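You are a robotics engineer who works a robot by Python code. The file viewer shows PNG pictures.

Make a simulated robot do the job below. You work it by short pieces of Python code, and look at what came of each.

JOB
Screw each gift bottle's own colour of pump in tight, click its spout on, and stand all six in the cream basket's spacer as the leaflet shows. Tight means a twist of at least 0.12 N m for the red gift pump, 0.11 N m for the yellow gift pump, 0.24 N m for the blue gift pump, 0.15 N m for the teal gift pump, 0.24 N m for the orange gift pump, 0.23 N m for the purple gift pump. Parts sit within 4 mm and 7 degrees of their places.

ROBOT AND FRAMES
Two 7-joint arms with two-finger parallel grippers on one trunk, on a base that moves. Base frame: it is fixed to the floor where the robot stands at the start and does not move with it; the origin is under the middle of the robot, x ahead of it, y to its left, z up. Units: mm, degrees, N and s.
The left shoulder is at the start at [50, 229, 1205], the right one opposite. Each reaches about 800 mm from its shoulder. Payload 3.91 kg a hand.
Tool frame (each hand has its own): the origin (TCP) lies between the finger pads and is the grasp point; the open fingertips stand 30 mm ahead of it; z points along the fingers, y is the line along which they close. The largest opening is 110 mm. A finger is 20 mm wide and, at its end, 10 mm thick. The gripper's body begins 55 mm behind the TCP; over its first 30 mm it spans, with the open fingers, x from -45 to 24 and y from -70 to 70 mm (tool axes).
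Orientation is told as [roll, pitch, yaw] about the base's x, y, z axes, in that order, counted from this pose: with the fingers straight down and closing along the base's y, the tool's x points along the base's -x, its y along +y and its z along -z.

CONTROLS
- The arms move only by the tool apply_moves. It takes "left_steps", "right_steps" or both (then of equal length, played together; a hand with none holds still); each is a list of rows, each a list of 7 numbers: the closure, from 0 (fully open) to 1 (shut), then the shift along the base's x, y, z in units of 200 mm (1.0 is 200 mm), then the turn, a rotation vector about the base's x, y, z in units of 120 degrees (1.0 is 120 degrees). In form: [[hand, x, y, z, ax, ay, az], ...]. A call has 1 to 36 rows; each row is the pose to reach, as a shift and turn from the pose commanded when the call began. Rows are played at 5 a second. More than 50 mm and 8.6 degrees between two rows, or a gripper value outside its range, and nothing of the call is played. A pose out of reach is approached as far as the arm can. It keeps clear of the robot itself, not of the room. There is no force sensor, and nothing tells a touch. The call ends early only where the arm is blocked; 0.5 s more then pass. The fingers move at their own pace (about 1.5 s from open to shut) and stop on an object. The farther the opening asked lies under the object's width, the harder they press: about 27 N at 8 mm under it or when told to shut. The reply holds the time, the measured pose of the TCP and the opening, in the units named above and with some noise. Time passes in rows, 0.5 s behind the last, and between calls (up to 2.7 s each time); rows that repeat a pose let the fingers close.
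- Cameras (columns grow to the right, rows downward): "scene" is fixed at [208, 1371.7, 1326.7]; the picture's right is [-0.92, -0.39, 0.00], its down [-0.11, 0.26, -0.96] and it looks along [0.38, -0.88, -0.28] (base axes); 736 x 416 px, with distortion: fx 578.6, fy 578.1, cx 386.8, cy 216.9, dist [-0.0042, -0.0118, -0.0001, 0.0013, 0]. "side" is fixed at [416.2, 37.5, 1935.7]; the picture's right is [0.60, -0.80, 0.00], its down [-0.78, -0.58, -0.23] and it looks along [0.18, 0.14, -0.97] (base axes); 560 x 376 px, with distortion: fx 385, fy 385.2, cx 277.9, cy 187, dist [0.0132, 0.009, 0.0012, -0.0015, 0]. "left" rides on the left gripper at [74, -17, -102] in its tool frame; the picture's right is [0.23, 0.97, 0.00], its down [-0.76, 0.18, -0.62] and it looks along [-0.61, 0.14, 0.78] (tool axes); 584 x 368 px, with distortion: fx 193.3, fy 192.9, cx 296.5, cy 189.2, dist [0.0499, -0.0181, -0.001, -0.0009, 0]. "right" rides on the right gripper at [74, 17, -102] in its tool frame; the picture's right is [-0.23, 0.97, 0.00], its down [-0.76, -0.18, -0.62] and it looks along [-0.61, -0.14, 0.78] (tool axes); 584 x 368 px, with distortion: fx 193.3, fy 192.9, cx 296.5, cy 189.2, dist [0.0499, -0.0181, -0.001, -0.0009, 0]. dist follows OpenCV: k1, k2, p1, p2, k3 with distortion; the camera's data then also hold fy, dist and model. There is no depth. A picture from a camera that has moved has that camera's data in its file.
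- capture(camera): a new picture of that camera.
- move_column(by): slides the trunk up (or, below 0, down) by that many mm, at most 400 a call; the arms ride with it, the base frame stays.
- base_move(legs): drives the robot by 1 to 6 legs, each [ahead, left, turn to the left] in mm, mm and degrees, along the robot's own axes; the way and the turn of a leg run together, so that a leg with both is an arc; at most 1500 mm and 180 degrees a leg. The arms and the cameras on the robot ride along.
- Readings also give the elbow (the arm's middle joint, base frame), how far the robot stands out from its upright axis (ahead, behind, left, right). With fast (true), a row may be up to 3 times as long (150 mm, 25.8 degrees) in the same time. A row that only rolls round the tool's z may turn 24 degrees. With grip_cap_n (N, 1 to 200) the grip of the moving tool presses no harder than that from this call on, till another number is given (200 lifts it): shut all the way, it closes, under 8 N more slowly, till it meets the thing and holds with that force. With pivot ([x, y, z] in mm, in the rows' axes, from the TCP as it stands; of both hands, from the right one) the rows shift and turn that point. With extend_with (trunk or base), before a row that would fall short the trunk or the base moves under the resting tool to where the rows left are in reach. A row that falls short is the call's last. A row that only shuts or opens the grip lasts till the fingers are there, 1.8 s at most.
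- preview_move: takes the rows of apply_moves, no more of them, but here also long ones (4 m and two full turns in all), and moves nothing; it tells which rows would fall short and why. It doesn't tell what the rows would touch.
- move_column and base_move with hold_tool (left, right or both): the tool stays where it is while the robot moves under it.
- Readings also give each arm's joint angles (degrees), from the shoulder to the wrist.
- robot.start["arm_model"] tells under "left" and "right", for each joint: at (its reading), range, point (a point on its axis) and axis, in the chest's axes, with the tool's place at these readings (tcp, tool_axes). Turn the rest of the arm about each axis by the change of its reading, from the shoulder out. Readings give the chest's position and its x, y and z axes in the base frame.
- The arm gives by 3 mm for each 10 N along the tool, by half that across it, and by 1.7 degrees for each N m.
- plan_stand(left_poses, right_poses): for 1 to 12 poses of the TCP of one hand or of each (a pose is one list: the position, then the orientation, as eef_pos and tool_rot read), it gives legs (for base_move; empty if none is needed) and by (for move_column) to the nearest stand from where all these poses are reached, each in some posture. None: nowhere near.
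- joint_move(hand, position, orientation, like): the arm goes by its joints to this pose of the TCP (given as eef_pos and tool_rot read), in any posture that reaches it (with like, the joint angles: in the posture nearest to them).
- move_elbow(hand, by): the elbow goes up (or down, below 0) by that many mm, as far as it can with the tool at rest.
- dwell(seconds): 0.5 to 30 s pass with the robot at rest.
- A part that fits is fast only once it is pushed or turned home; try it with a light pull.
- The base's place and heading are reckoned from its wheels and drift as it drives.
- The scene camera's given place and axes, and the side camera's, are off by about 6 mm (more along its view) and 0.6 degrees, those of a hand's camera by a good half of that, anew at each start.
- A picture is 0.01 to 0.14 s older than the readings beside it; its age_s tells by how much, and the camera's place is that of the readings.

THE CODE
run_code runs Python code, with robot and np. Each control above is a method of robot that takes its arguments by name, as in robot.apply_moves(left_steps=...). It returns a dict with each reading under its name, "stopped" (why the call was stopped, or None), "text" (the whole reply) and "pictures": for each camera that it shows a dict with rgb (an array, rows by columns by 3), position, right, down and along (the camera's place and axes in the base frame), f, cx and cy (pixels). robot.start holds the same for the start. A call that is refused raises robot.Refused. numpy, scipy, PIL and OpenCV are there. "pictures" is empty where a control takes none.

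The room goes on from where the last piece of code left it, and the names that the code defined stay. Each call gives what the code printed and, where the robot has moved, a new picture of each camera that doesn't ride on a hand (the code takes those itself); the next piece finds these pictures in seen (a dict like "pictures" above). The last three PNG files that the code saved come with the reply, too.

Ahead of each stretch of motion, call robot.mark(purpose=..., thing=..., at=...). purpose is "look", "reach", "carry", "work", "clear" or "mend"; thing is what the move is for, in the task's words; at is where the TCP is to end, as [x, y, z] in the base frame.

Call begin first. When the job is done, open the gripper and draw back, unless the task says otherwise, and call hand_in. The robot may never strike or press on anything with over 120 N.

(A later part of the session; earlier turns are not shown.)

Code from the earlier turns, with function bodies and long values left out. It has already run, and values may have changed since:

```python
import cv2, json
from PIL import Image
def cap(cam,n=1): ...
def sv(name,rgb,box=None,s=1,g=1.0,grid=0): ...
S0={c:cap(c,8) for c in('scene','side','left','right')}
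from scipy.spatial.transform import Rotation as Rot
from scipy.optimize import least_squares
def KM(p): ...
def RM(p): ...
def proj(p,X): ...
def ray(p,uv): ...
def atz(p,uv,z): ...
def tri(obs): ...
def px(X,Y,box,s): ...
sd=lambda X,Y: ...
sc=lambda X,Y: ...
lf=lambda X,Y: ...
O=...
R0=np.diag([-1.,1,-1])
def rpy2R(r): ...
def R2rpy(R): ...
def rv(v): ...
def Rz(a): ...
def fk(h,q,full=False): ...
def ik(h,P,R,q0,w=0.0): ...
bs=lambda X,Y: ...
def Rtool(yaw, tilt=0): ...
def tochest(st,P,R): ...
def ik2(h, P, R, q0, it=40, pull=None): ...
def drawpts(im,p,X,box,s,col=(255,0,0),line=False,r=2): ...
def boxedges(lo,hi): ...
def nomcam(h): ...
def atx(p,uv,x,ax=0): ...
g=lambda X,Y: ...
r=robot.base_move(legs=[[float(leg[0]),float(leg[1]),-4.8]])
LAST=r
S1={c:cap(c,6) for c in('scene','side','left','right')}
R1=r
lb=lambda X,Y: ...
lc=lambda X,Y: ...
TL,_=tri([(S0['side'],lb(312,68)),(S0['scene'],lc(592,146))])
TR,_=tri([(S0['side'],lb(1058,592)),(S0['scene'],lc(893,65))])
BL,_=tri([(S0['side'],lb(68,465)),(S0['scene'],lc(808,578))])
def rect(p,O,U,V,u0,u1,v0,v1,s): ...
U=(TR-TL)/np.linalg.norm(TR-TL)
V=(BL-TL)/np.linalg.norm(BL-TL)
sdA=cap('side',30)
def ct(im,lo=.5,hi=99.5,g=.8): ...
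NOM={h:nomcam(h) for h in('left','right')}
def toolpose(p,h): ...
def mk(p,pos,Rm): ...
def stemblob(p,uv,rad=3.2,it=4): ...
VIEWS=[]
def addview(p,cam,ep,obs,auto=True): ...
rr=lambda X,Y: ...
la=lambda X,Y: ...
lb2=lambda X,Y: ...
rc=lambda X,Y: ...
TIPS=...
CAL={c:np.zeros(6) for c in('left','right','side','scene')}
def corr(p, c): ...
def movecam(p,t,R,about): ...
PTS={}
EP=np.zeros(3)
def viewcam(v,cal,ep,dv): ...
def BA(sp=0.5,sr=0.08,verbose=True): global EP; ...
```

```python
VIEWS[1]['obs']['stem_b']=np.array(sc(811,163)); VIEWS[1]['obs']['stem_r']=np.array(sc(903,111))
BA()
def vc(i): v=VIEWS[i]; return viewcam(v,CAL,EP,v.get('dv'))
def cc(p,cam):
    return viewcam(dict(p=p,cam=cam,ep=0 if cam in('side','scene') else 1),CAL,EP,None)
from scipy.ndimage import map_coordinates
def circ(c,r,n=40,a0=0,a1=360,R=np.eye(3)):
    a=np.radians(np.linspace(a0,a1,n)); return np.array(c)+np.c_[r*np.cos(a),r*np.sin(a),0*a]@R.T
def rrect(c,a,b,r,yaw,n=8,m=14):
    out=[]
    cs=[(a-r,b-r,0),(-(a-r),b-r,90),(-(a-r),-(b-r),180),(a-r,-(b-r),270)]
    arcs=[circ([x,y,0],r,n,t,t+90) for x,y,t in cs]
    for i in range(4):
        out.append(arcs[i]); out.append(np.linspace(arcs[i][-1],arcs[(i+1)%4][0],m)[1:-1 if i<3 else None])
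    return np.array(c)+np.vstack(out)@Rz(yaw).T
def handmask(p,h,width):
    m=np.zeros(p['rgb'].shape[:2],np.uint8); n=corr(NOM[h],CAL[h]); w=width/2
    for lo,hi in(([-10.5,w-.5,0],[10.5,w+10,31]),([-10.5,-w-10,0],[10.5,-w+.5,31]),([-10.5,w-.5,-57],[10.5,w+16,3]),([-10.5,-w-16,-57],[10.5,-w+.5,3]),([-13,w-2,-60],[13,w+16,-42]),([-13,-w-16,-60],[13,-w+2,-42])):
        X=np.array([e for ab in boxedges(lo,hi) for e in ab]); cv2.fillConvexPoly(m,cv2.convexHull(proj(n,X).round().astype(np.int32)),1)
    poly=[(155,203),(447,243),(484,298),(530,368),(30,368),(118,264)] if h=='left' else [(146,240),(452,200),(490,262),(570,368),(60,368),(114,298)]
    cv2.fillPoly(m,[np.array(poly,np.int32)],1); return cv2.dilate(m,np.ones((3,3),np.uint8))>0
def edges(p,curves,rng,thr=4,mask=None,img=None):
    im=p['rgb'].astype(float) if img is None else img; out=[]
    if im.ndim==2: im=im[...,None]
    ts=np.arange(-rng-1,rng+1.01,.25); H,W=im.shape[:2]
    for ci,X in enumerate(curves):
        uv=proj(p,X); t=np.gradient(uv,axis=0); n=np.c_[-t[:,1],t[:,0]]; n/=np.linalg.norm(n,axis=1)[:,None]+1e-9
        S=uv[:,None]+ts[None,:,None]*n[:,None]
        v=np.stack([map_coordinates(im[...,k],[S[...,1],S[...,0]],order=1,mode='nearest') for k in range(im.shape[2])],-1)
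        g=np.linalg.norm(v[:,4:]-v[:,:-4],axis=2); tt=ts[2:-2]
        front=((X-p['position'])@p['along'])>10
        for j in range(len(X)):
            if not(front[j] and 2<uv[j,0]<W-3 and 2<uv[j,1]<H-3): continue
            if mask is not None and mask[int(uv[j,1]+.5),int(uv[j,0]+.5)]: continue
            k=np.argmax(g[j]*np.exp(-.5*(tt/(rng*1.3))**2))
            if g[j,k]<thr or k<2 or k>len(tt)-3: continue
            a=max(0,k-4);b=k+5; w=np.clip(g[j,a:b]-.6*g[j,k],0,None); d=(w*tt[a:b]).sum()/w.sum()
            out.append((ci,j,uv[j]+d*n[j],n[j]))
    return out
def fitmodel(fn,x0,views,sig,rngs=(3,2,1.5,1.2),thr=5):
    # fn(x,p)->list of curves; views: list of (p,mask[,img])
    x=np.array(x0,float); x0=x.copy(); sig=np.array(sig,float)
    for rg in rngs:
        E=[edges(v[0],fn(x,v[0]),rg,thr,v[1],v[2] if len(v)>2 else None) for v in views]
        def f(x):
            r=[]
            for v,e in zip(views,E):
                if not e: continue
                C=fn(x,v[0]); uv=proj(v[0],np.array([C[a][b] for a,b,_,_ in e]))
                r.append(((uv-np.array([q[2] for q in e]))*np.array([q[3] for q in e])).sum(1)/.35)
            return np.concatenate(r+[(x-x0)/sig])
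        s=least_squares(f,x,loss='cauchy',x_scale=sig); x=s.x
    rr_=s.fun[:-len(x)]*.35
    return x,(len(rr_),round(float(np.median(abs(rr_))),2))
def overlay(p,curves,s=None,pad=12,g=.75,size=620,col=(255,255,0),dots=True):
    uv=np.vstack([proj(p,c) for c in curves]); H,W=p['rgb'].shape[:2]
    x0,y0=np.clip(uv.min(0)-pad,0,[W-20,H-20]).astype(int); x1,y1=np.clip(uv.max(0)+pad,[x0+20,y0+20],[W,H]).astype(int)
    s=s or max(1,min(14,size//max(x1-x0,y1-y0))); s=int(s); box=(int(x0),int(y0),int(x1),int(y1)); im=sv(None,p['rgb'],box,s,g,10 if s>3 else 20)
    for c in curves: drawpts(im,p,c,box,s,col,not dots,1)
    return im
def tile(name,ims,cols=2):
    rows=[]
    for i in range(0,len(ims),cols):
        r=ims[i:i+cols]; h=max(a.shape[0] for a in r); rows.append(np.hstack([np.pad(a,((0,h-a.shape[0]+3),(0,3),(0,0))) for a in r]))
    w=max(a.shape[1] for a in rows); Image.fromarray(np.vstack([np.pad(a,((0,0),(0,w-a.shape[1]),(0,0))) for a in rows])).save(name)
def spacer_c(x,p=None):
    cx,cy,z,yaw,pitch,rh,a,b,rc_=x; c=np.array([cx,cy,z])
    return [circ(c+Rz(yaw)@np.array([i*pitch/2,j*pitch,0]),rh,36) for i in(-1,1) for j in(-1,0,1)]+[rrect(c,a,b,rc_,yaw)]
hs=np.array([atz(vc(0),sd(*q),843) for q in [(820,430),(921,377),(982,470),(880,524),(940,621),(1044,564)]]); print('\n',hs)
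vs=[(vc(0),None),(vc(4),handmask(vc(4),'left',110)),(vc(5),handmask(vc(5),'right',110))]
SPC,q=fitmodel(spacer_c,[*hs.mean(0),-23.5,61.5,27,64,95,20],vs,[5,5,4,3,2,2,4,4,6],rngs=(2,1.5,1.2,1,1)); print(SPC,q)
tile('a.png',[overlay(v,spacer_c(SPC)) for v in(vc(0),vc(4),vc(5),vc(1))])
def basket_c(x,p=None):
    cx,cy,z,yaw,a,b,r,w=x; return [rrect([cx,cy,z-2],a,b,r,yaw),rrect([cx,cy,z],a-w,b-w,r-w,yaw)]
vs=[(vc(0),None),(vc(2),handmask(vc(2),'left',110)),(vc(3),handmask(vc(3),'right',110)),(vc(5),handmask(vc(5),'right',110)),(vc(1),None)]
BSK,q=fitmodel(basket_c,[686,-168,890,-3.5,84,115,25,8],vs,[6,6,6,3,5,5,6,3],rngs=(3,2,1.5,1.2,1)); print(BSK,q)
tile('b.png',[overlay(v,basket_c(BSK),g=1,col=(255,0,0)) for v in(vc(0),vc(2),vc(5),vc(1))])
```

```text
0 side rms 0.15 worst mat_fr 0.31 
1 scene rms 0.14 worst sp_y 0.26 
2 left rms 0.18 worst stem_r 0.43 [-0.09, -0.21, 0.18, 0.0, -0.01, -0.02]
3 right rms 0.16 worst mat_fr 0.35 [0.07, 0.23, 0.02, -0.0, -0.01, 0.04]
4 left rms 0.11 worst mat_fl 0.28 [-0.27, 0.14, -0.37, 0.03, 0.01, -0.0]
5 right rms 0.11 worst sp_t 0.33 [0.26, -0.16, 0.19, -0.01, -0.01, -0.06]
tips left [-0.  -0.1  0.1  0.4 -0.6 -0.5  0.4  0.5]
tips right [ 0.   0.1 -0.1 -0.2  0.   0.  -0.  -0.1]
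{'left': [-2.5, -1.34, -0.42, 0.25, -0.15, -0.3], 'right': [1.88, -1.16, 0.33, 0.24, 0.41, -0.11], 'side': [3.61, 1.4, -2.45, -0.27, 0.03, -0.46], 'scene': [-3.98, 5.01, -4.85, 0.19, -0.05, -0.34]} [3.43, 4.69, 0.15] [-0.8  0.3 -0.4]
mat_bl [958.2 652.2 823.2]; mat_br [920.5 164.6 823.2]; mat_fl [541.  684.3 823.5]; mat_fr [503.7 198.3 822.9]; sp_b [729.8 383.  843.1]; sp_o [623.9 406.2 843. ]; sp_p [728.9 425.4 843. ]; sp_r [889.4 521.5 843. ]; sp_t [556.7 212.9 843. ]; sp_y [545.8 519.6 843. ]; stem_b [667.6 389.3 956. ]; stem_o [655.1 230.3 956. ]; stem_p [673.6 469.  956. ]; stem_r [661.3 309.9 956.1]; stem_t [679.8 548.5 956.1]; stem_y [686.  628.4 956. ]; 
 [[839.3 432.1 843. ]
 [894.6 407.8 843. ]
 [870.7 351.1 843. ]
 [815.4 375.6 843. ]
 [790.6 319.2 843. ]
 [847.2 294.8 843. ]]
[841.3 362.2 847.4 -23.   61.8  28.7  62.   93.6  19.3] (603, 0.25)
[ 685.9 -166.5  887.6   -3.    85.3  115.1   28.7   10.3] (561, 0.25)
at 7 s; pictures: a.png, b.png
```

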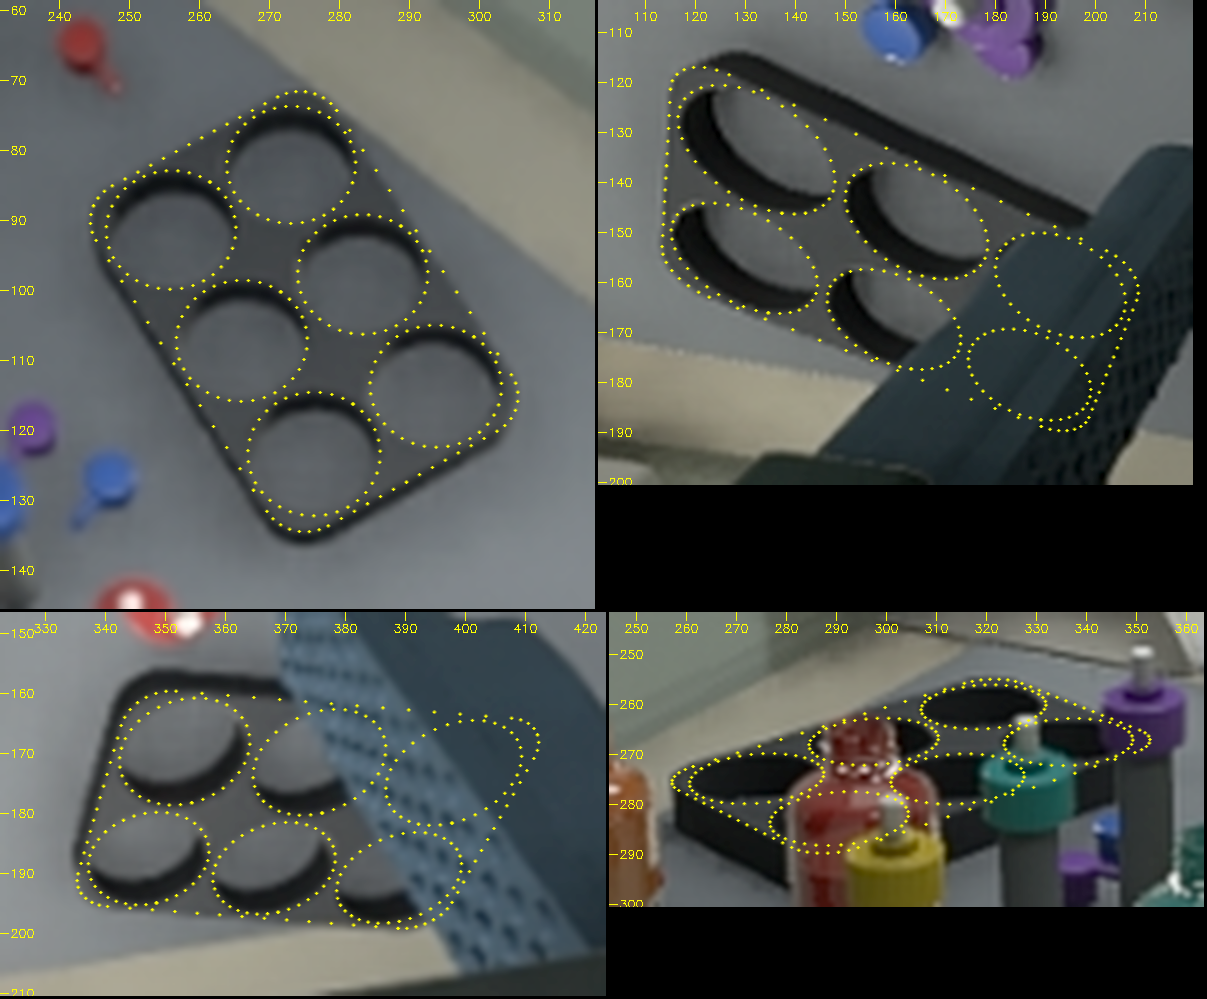

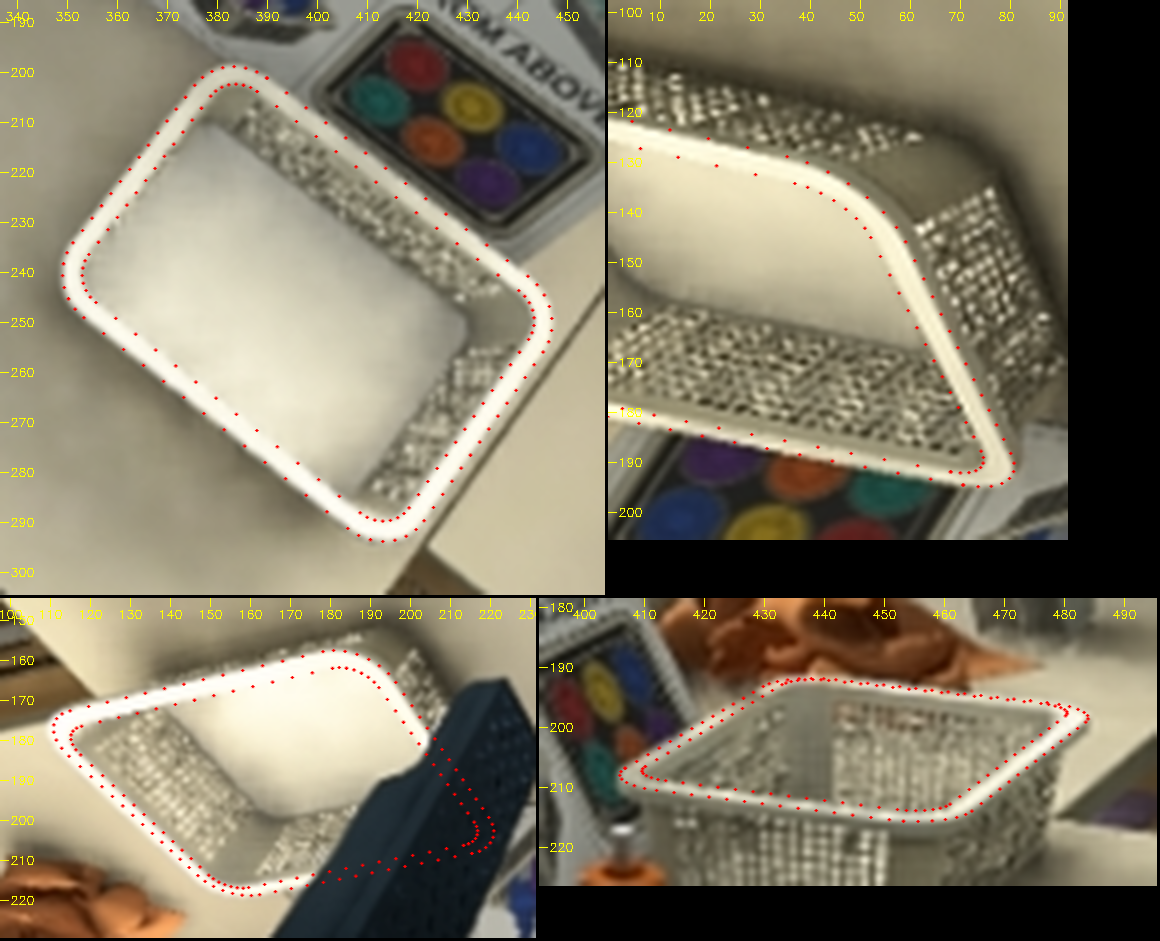

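```python
ZM=823.2; ZT=820.0
def sil(p,c,r,z0,z1,n=10,ax=np.array([0,0,1.]),sides=(1,-1)):
    c=np.array([c[0],c[1],0.]) if len(c)==2 else np.array(c,float)
    d=p['position']-c; d=d-ax*(d@ax); D=np.linalg.norm(d); d/=D; t=np.cross(ax,d); ca=min(r/D,.99); sa=np.sqrt(1-ca*ca)
    return [c+r*(ca*d+s*sa*t)+np.linspace(z0,z1,n)[:,None]*ax for s in sides]
COL='ypbtro'
BOT={}
for k in COL:
    o=O['neck_'+k]; BOT[k]=tri([(vc({'side':0,'scene':1,'left':2}[c]),uv) for c,uv in o.items()])[0]; print(k,BOT[k])
def bot_c(c,p,r=25.5): return sil(p,c[:2],r,ZM+10,ZM+88)+[circ([c[0],c[1],c[2]],11,20)]+sil(p,c[:2],11,c[2]-18,c[2],5)
tile('a.png',[overlay(vc(1),sum([bot_c(BOT[k],vc(1)) for k in COL],[]),s=5),overlay(vc(5),sum([bot_c(BOT[k],vc(5)) for k in COL],[]),s=4)],1)
def pump_c(c,p):
    x,y,z=c; return [circ([x,y,z],3.6,12),circ([x,y,z-16],16,30),circ([x,y,z-12],8,20),circ([x,y,z-34],16,30)]+sil(p,c[:2],10.5,ZM,z-34)
tile('b.png',[overlay(vc(1),sum([pump_c(PTS['stem_'+k],vc(1)) for k in 'yt'],[]),s=8),overlay(vc(4),sum([pump_c(PTS['stem_'+k],vc(4)) for k in 'rb'],[]),s=7)],1)
sp=cc(S1['side'],'side'); print('knee',[atz(sp,uv,600) for uv in[(252,283),(241,268),(202,236)]],'edge',[atz(sp,uv,ZT) for uv in [(125,128),(240,231)]])
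print('shelf',tri([(vc(2),(373.5,120)),(vc(3),(541,59))]))
```

```text
y [562.9 277.6 945.9]
p [558.7 367.2 946.3]
b [612.1 466.9 946. ]
t [584.9 595.  947.1]
r [744.2 554.3 947.9]
o [842.8 590.2 947.2]
knee [array([359.6, 105.7, 600. ]), array([376.8, 165.7, 600. ]), array([383. , 340.8, 600. ])] edge [array([508.8, 692.5, 820. ]), array([465.5, 211.2, 820. ])]
shelf (array([518. , 689.9, 574.7]), array([-0.1,  0.3, -0. , -0.3]))
at 7 s; pictures: a.png, b.png
```

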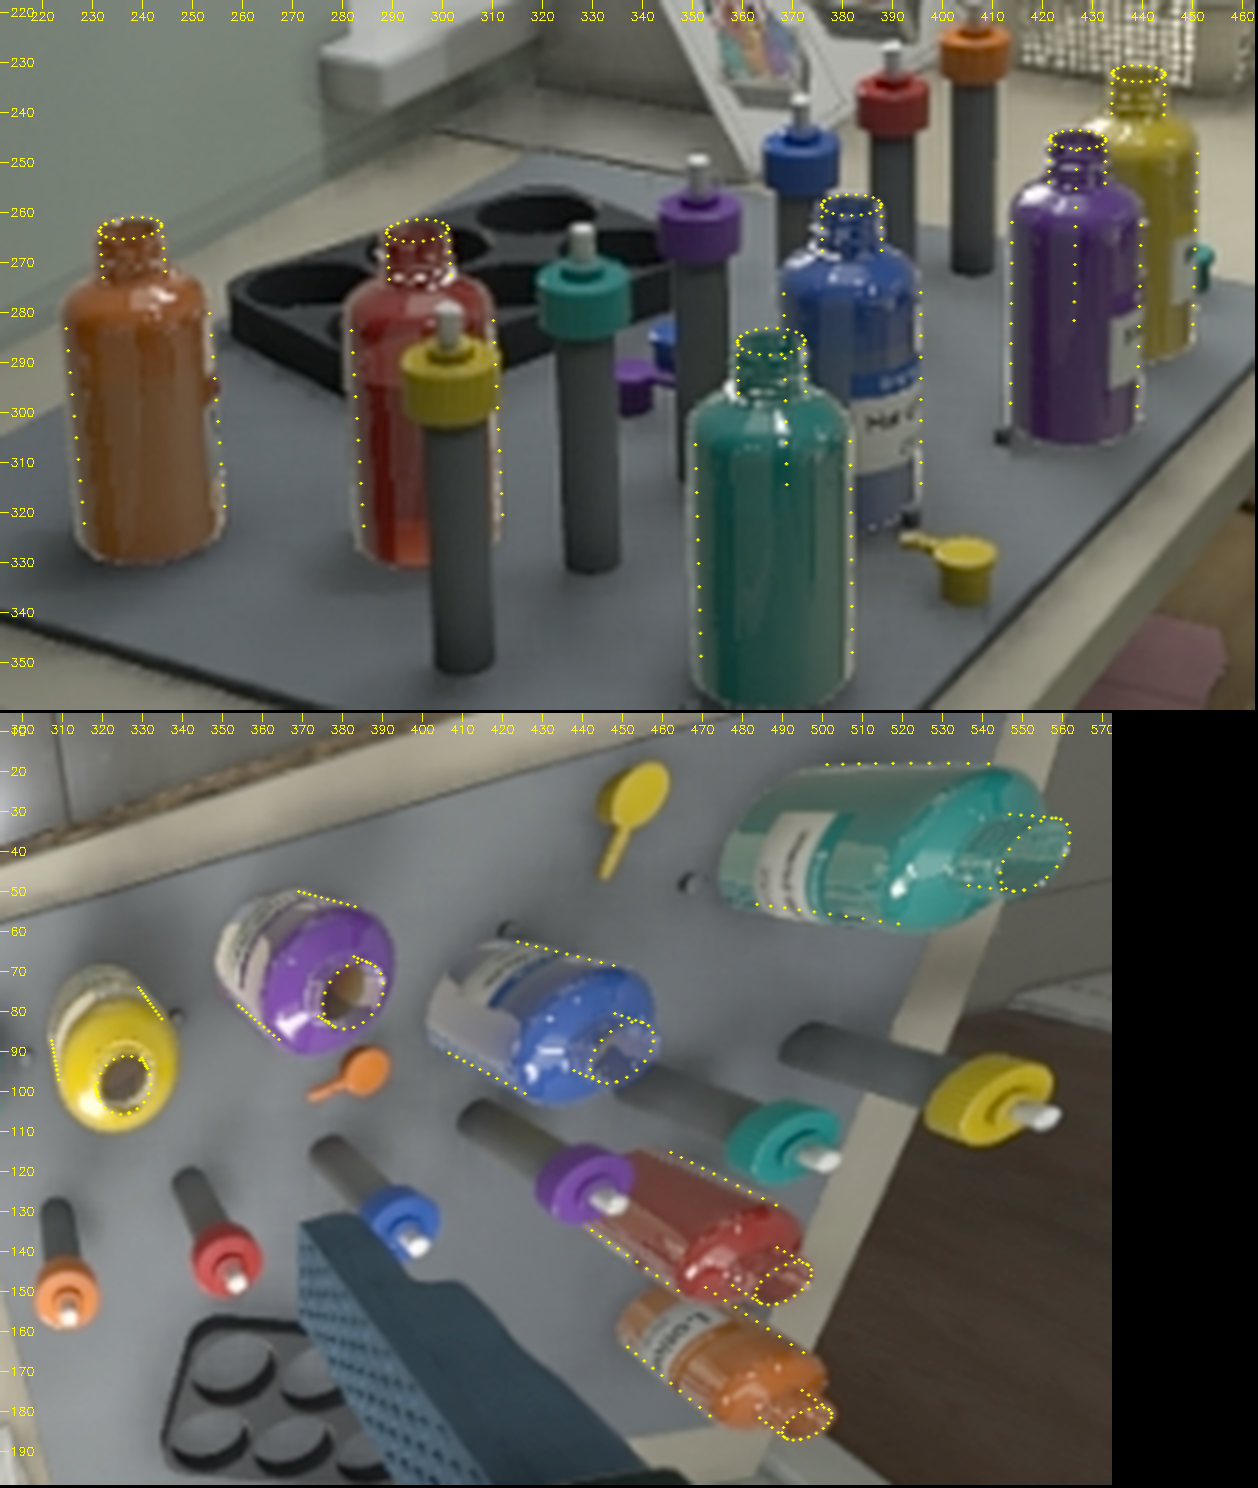

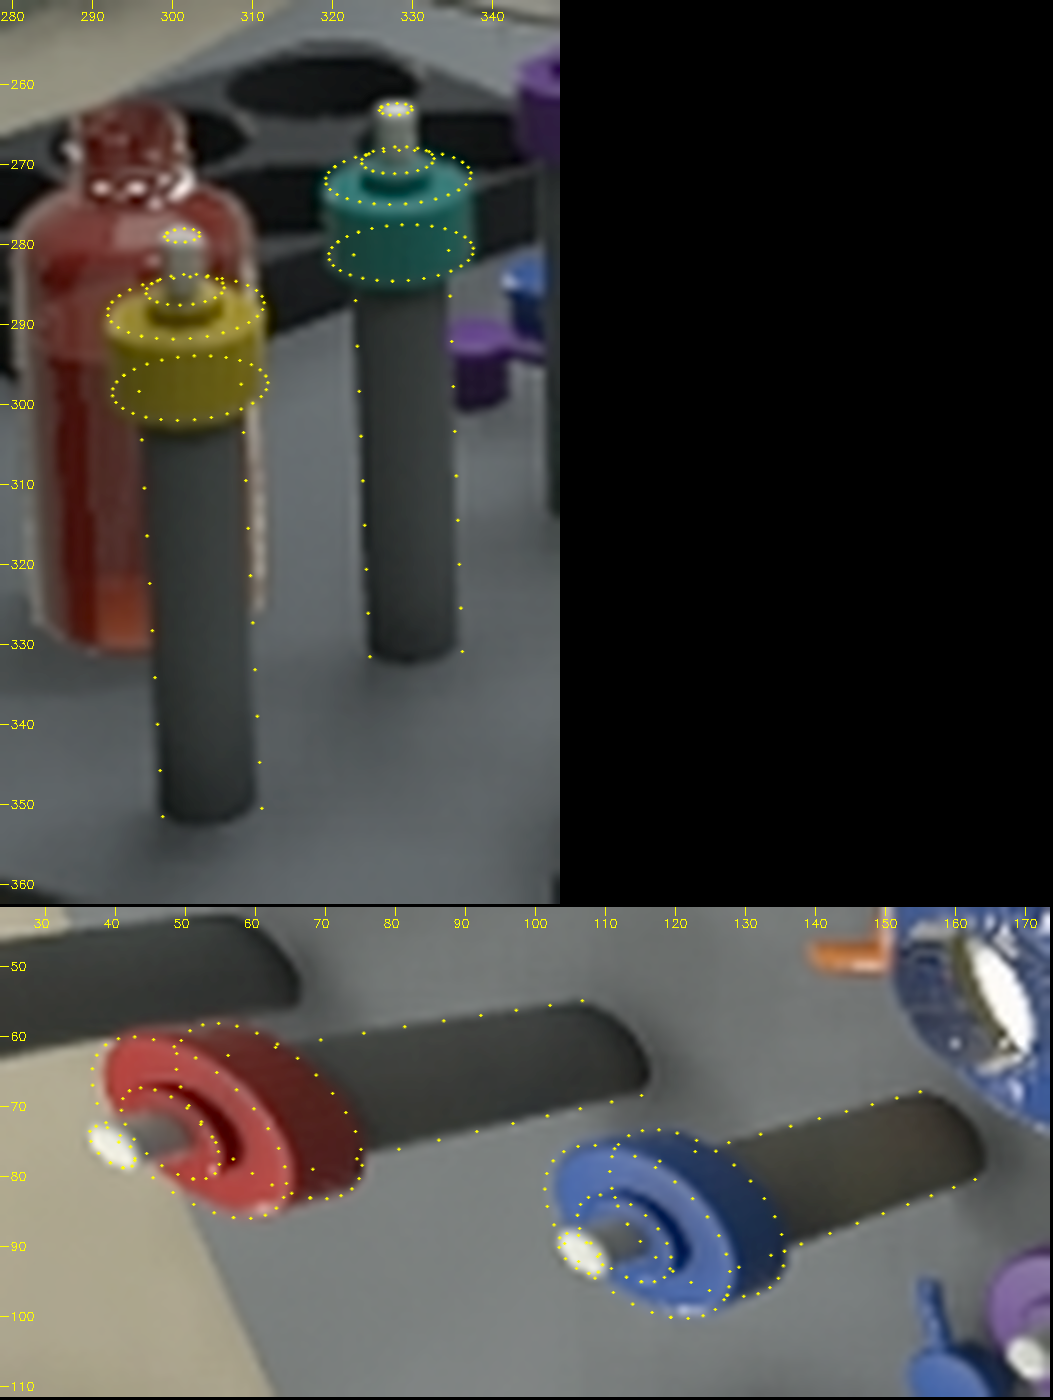

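```python
from scipy.spatial.transform import Slerp
from scipy.ndimage import gaussian_filter1d
def Rfar(yaw,tilt=0): return Rz(yaw)@rv([0,-tilt,0])@Rz(180)@R0   # camera on the far/top side
CMD={}
for h,i in(('left',4),('right',5)):
    CMD[h]=[np.array(R1[h+'_eef_pos']),rpy2R(R1[h+'_tool_rot']),110.]
def ang(Ra,Rb): return np.degrees(np.linalg.norm(Rot.from_matrix(Rb@Ra.T).as_rotvec()))
def dense(h,wps,blend=0.6,start=None):
    # wps: (P,R,width[,speed mm/row]); None keeps the last; returns dense path in row time
    cur=list(start or CMD[h]); T=[0];Ps=[cur[0]];Rs=[cur[1]];G=[cur[2]]
    for w in wps:
        P=cur[0] if w[0] is None else np.array(w[0],float); R=cur[1] if w[1] is None else w[1]; g=cur[2] if len(w)<3 or w[2] is None else w[2]; v=w[3] if len(w)>3 else 44
        dt=max(np.linalg.norm(P-cur[0])/v,ang(cur[1],R)/8.0,abs(g-cur[2])/15,1e-3)
        T.append(T[-1]+dt);Ps.append(P);Rs.append(R);G.append(g);cur=[P,R,g]
    T=np.array(T); dt=.05; pad=blend*2.0; t=np.arange(-pad,T[-1]+pad+dt,dt); tc=np.clip(t,0,T[-1])
    P=np.c_[[np.interp(tc,T,np.array(Ps)[:,k]) for k in range(3)]].T; g=np.interp(tc,T,G)
    q=Slerp(T,Rot.from_matrix(np.array(Rs)))(tc).as_quat()
    for i in range(1,len(q)):
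        if q[i]@q[i-1]<0:q[i]*=-1
    s=blend/dt; f=lambda a:gaussian_filter1d(a,s,axis=0,mode='nearest',truncate=2.0)
    return t-t[0],f(P),f(q),f(g),cur
def sample(d,n,t0=0,span=None):
    t,P,q,g,cur=d; span=span or n; out=[]
    for i in range(1,n+1):
        u=np.clip((i-t0)/span,0,1); k=int(round(u*(len(t)-1)))
        out.append((P[k],Rot.from_quat(q[k]).as_matrix(),float(g[k])) if u<1 else tuple(cur))
    return out
def plan(left=None,right=None,blend=.6,delay={},hold=0,stretch=False):
    D={h:dense(h,w,blend) for h,w in(('left',left),('right',right)) if w}
    L={h:max(1,int(np.ceil(d[0][-1]-.5))) for h,d in D.items()}; n=max(L[h]+delay.get(h,0) for h in D)
    return {h:sample(d,n+hold,delay.get(h,0),n-delay.get(h,0) if stretch else L[h]) for h,d in D.items()}
def torows(h,poses):
    P0,Rr0,_=CMD[h]; rows=[]; prev=np.zeros(3)
    for P,R,g in poses:
        w=Rot.from_matrix(R@Rr0.T).as_rotvec(); a=np.linalg.norm(w)
        if a>1e-6:
            alt=w*(1-2*np.pi/a)
            if np.linalg.norm(alt-prev)<np.linalg.norm(w-prev): w=alt
        prev=w; rows.append([float(np.clip(1-g/110,0,1))]+((P-P0)/200).tolist()+(np.degrees(w)/120).tolist())
    return rows
LOG=[]
def note(r):
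    global LAST; LAST=r
    for h in('left','right'): 
        LOG.append((h,r['clock'],CMD[h][0].copy(),CMD[h][1].copy(),np.array(r[h+'_eef_pos']),rpy2R(r[h+'_tool_rot'])))
def rep(hs=('left','right')):
    r=LAST
    for h in hs:
        e=np.degrees(Rot.from_matrix(rpy2R(r[h+'_tool_rot'])@CMD[h][1].T).as_rotvec())
        print(h,np.array(r[h+'_eef_pos']),'err',np.array(r[h+'_eef_pos'])-CMD[h][0],np.round(e,2).tolist(),'w',r[h+'_grip_width'],'q',np.array(r[h+'_joint angles']),'el',r[h+'_elbow'])
    print('t',r['clock'],'chest',r['chest position'],'stopped',r['stopped'])
def run(pl,quiet=False,**kw):
    n=len(next(iter(pl.values()))); k=int(np.ceil(n/36)); cuts=np.linspace(0,n,k+1).round().astype(int)
    for a,b in zip(cuts[:-1],cuts[1:]):
        r=robot.apply_moves(**{h+'_steps':torows(h,p[a:b]) for h,p in pl.items()},**kw)
        for h,p in pl.items(): CMD[h]=[np.array(p[b-1][0]),p[b-1][1],p[b-1][2]]
        note(r)
        if r['stopped'] or 'short' in r['text']:
            print(r['text']); raise RuntimeError('stopped')
    if not quiet: rep(tuple(pl))
    return r
def prev(pl):
    for h,p in pl.items():
        if len(p)>36: p=[p[i] for i in np.linspace(0,len(p)-1,36).round().astype(int)]
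        print(h,len(pl[h]),'rows:',robot.preview_move(**{h+'_steps':torows(h,p)})['text'])
def boxpts(lo,hi,st=6):
    ax=[np.linspace(a,b,max(2,int(np.ceil((b-a)/st))+1)) for a,b in zip(lo,hi)]; X=np.stack(np.meshgrid(*ax),-1).reshape(-1,3)
    return X[((X==np.array(lo))|(X==np.array(hi))).any(1)]
def cylpts(r,z0,z1,st=8): return np.vstack([circ([0,0,z],r,28) for z in np.linspace(z0,z1,int((z1-z0)/st)+2)])
def handpts(h,w):
    s=-1 if h=='left' else 1; w=w/2; out={}
    f=np.vstack([boxpts([-10,w,3],[10,w+10,30],4),boxpts([-10,w,-42],[10,w+15.5,3],5),boxpts([-13,w-2,-60],[13,w+16,-42])]); out['finger']=np.vstack([f,f*[1,-1,1]])
    out['body']=np.vstack([boxpts([-24,-53,-110],[24,53,-56]),boxpts([-45,-22,-105],[-24,22,-60]),cylpts(40,-150,-110),cylpts(52,-235,-150,14)])
    out['cam']=boxpts([68,s*20-19,-135],[102,s*20+19,-99]); return out
OBS={}
def setbot(k,c,stage=0):
    z=c[2] if len(c)>2 else ZM
    OBS['bot_'+k]=[(c[0],c[1],26.2,z+100),(c[0],c[1],20,z+105),(c[0],c[1],12.5,z+124)]+([(c[0],c[1],15.6,z+127),(c[0],c[1],4,z+145)] if stage else [])+([(c[0],c[1],11,z+155)] if stage>1 else [])
for k in COL:
    setbot(k,BOT[k][:2]); x,y,z=PTS['stem_'+k]; OBS['hold_'+k]=[(x,y,10.5,z-18)]; OBS['pump_'+k]=[(x,y,15.6,z-16),(x,y,4,z)]
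    x,y,z=PTS['sp_'+k]; OBS['sp_'+k]=[(x,y,10.5,z)]
OBS['basket']=[(x,y,6,BSK[2]) for x,y,_ in rrect(BSK[:3],80,110,24,BSK[3],10,40)]
LEAF=(np.array([805,150,823.]),np.array([950,145,1085.]))
def clear(h,poses,skip=(),top=4,extra=None):
    res={}
    for i,(P,R,g) in enumerate(poses):
        hp=handpts(h,max(g,0))
        if extra is not None: hp['load']=extra
        for part,X in hp.items():
            X=P+X@R.T
            d={'table':X[:,2].min()-ZM}
            m=(X[:,1]<155)&(X[:,1]>-285)&(X[:,2]<1100)
            if m.any(): d['leaflet']=((803+0.055*(X[m,1]-150)+(X[m,2]-823)*.56-X[m,0])*.87).min()
            for k,cs in OBS.items():
                if k in skip: continue
                c=np.array(cs)
                if np.hypot(c[:,0]-P[0],c[:,1]-P[1]).min()>280: continue
                dr=np.hypot(X[:,None,0]-c[:,0],X[:,None,1]-c[:,1])-c[:,2]; dz=X[:,None,2]-c[:,3]
                d[k]=np.where((dr<0)&(dz<0),np.maximum(dr,dz),np.hypot(np.maximum(dr,0),np.maximum(dz,0))).min()
            for k,v in d.items():
                if k not in skip and v<res.get(k,(1e9,))[0]: res[k]=(round(float(v),1),part,i)
    print(h,'clearance',sorted(res.items(),key=lambda a:a[1][0])[:top])
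from scipy.spatial import cKDTree
def handhand(pl):
    n=len(next(iter(pl.values()))); best=(1e9,)
    for i in range(n):
        X=[]
        for h in('left','right'):
            P,R,g=pl[h][i] if h in pl else CMD[h]; X.append(P+np.vstack(list(handpts(h,max(g,0)).values()))@R.T)
        d=cKDTree(X[0]).query(X[1])[0].min()
        if d<best[0]: best=(round(float(d),1),i)
    print('hand-hand',best)
Q={h:np.array(R1[h+'_joint angles']) for h in('left','right')}
def stand(dz=0): return (193,292.6,-3.87,LAST['chest position'][2]+.7+dz)
def follow(h,poses,q=None,dz=0,show=6):
    q=np.array(LAST[h+'_joint angles']) if q is None else np.array(q,float); st=stand(dz)
    for i,(P,R,g) in enumerate(poses):
        q,e,el=ik2(h,*tochest(st,P,R),q,it=12)
        if e>1 or i%show==0 or i==len(poses)-1: print(' ',i,P.round(0),q.round(0),round(e,1),'elbow',(Rz(st[2])@el+[st[0],st[1],st[3]]).round(0))
    return q
star=SPC[:3]+Rz(SPC[3])@np.array([0,-30.9,0]); Rg=Rfar(SPC[3]+45,25)
Pg=np.array([star[0],star[1],838.5])-Rg[:,2]*23; print(star,Pg,Pg+Rg[:,2]*30)
pl=plan(right=[([640,270,1090],Rz(-80)@R0,80),(Pg+[-20,-8,75],Rg,52),(Pg+[0,0,35],None,None,25),(Pg,None,None,15)])
clear('right',pl['right']); follow('right',pl['right'],dz=-60)
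```

```text
[829.3 333.8 847.4] [820.2 330.1 859.3] [832.  334.9 832.2]
right clearance [('table', (4.7, 'finger', 25)), ('pump_r', (30.4, 'finger', 15)), ('hold_r', (39.0, 'finger', 15)), ('sp_b', (58.9, 'finger', 25))]
  0 [ 541.  234. 1187.] [118.  20. -78.  99. -60. 106. -93.] 0.0 elbow [ 483.  -47. 1286.]
  6 [ 601.  256. 1128.] [ 128.   14. -105.   91.  -53.   86.  -63.] 0.0 elbow [ 467.  -13. 1329.]
  12 [ 678.  282. 1053.] [ 122.    6. -117.   80.  -54.   70.  -24.] 0.0 elbow [ 493.   26. 1302.]
  18 [774. 314. 960.] [ 107.   -1. -120.   66.  -72.   52.   24.] 0.0 elbow [ 528.   61. 1225.]
  24 [820. 330. 861.] [  87.   -9. -114.   43.  -87.   50.   31.] 0.0 elbow [ 534.  106. 1122.]
  25 [820. 330. 859.] [  86.   -9. -113.   43.  -89.   50.   31.] 0.0 elbow [ 534.  105. 1118.]
at 7 s; pictures: none, as the robot has not moved
```

```python
robot.mark(purpose='reach',thing='spacer',at=Pg.tolist())
r=robot.move_column(by=-60)
for h in CMD: CMD[h][0]=CMD[h][0]+[0,0,-60]
note(r); rep(); print(r['stands out'])
pl=plan(right=[([640,270,1080],Rz(-80)@R0,80),(Pg+[-20,-8,80],Rg,52),(Pg+[0,0,40],None,None,25)])
clear('right',pl['right']); prev(pl); prev(plan(right=[([640,270,1080],Rz(-80)@R0,80),(Pg+[-20,-8,80],Rg,52),(Pg,None,None,25)]))
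```

```text
left [ 633.5  648.8 1095.4] err [ 0.5 -1.1  0.7] [0.0, 0.0, -0.1] w 110.0 q [-21.  124.3  23.6 100.2 121.1 -83.5  21.9] el [355.2, 760.5, 1307.5]
right [ 538.2  232.9 1128.7] err [-1.4 -0.5  0.2] [0.1, -0.01, 0.0] w 110.2 q [105.5  21.  -73.9 106.4 -69.2 105.9 -89.5] el [505.4, -49.8, 1227.2]
t 8.5 chest [192.2, 291.9, 1146.2] stopped None
[461.0, 295.0, 552.0, 383.0]
right clearance [('pump_r', (27.2, 'finger', 15)), ('hold_r', (37.8, 'finger', 15)), ('table', (44.7, 'finger', 23)), ('pump_b', (60.2, 'finger', 16))]
right 24 rows: every row is in reach
right 25 rows: every row is in reach
at 9 s; pictures: scene, side
```

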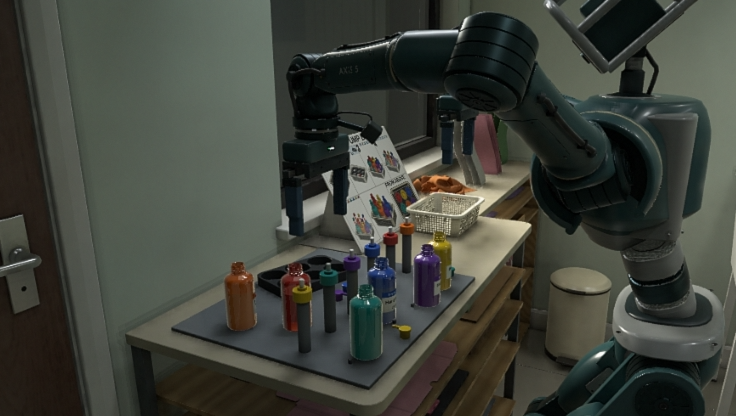

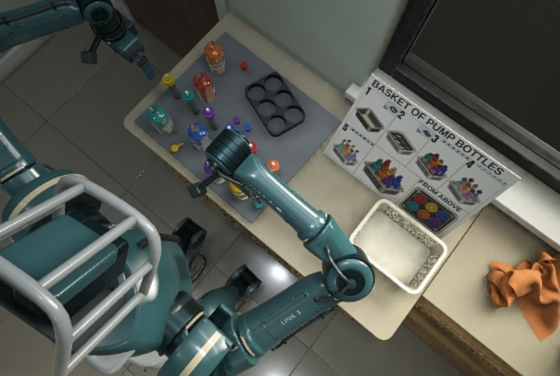

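```python
S2={c:cap(c,4) for c in('left','right')}
run(pl)
S3={c:cap(c,4) for c in('left','right')}
def tp(h,p):
    P,R=toolpose(p,h); print(h,'cam-tool',P,'minus cmd',P-CMD[h][0],np.round(np.degrees(Rot.from_matrix(R@CMD[h][1].T).as_rotvec()),2).tolist()); return P,R
tp('right',S3['right']); tp('left',S3['left'])
v=cc(S3['right'],'right')
tile('a.png',[overlay(v,spacer_c(SPC)+[circ(PTS[k],3.6 if 'stem' in k else 10,12) for k in PTS if k[0]=='s'and k[-1] in 'rbp'],s=3,pad=100)],1)
x,q=fitmodel(spacer_c,SPC,[(v,handmask(v,'right',52))],[3,3,.1,2,.5,1,1,1,3]); print(x,q)
```

```text
right [820.8 328.7 897.4] err [ 0.6 -1.4 -1.9] [-0.01, -0.22, 0.21] w 52.2 q [  88.    -6.5 -105.6   46.2  -93.8   55.3   31.2] el [536.0, 94.0, 1129.3]
t 13.9 chest [191.2, 292.0, 1147.1] stopped None
right cam-tool [822.1 329.9 896.7] minus cmd [ 1.8 -0.2 -2.6] [0.07, -0.14, 0.14]
left cam-tool [ 634.2  648.4 1093.2] minus cmd [ 1.2 -1.5 -1.5] [0.21, -0.01, 0.09]
[841.6 361.  847.4 -22.8  61.8  28.4  61.9  94.2  18.6] (70, 0.47)
at 14 s; pictures: scene, side, a.png
```

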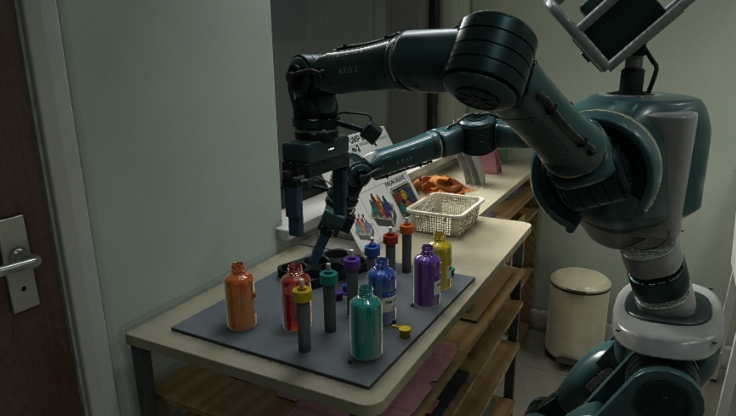

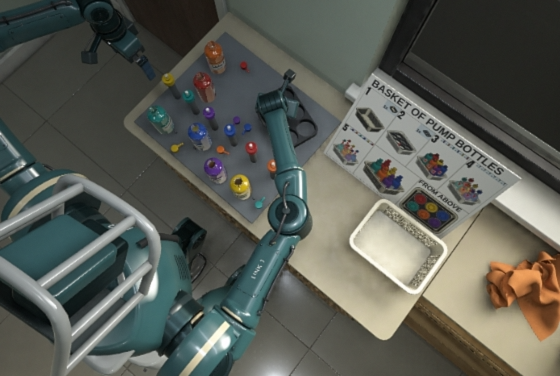

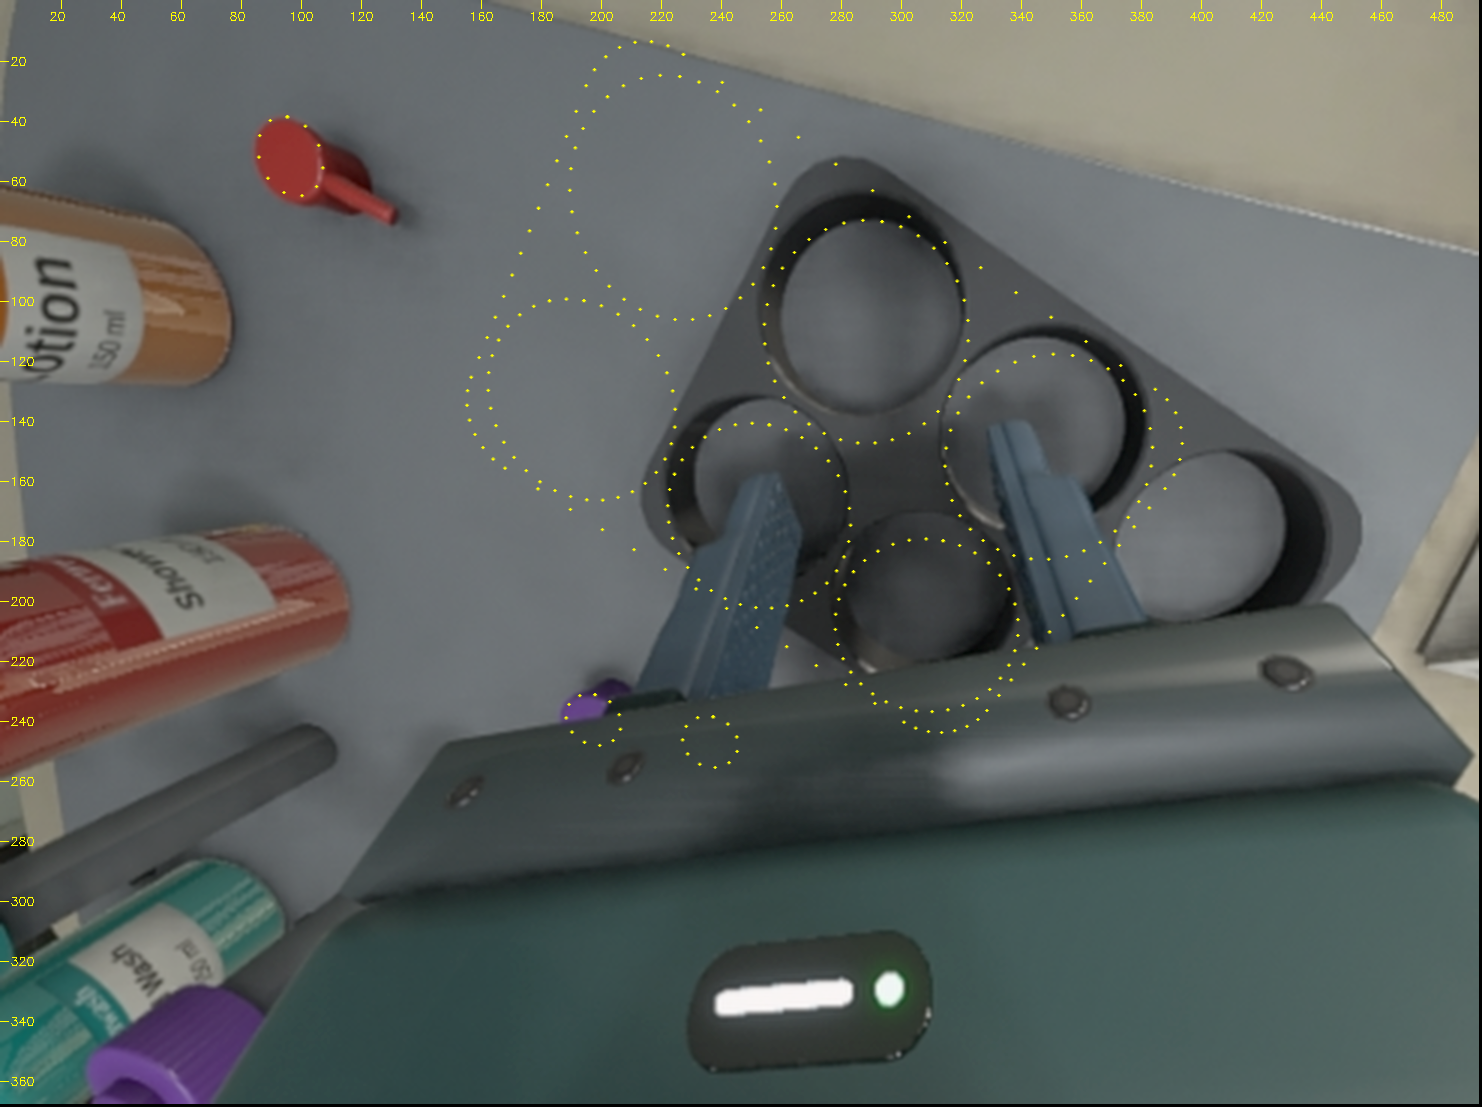

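```python
mr=handmask(v,'right',52)
g3=lambda X,Y:px(X,Y,(0,0),3)
hs=np.array([atz(v,g3(*q),847.4) for q in[(862,303),(1045,428),(760,488),(927,600)]]); c0=hs.mean(0)+Rz(-23)@[0,-30.9,0]; print(hs,c0)
sdn=cc(cap('side',4),'side'); scn=cc(cap('scene',4),'scene'); vl=cc(S3['left'],'left')
SPC,q=fitmodel(spacer_c,[*c0,-23,61.8,28.4,62,94,19],[(v,mr),(vl,handmask(vl,'left',110))],[3,3,1,2,.5,1,1,1,3]); print(SPC,q)
def allc(p): return [circ(PTS[k],3.6 if 'stem' in k else 10,12) for k in PTS if k[0]=='s']+[circ(BOT[k],11,16) for k in COL]
tile('a.png',[overlay(v,spacer_c(SPC),s=4),overlay(vl,spacer_c(SPC)+allc(vl),s=3)],1)
tile('b.png',[overlay(sdn,spacer_c(SPC)+allc(sdn)+basket_c(BSK),s=4)],1)
```

```text
[[878.2 352.2 847.4]
 [854.5 295.6 847.4]
 [822.4 374.7 847.4]
 [797.9 318.4 847.4]] [826.2 306.8 847.4]
[824.5 307.8 846.8 -22.9  61.1  28.4  62.4  93.8  20.9] (372, 0.26)
at 14 s; pictures: a.png, b.png
```

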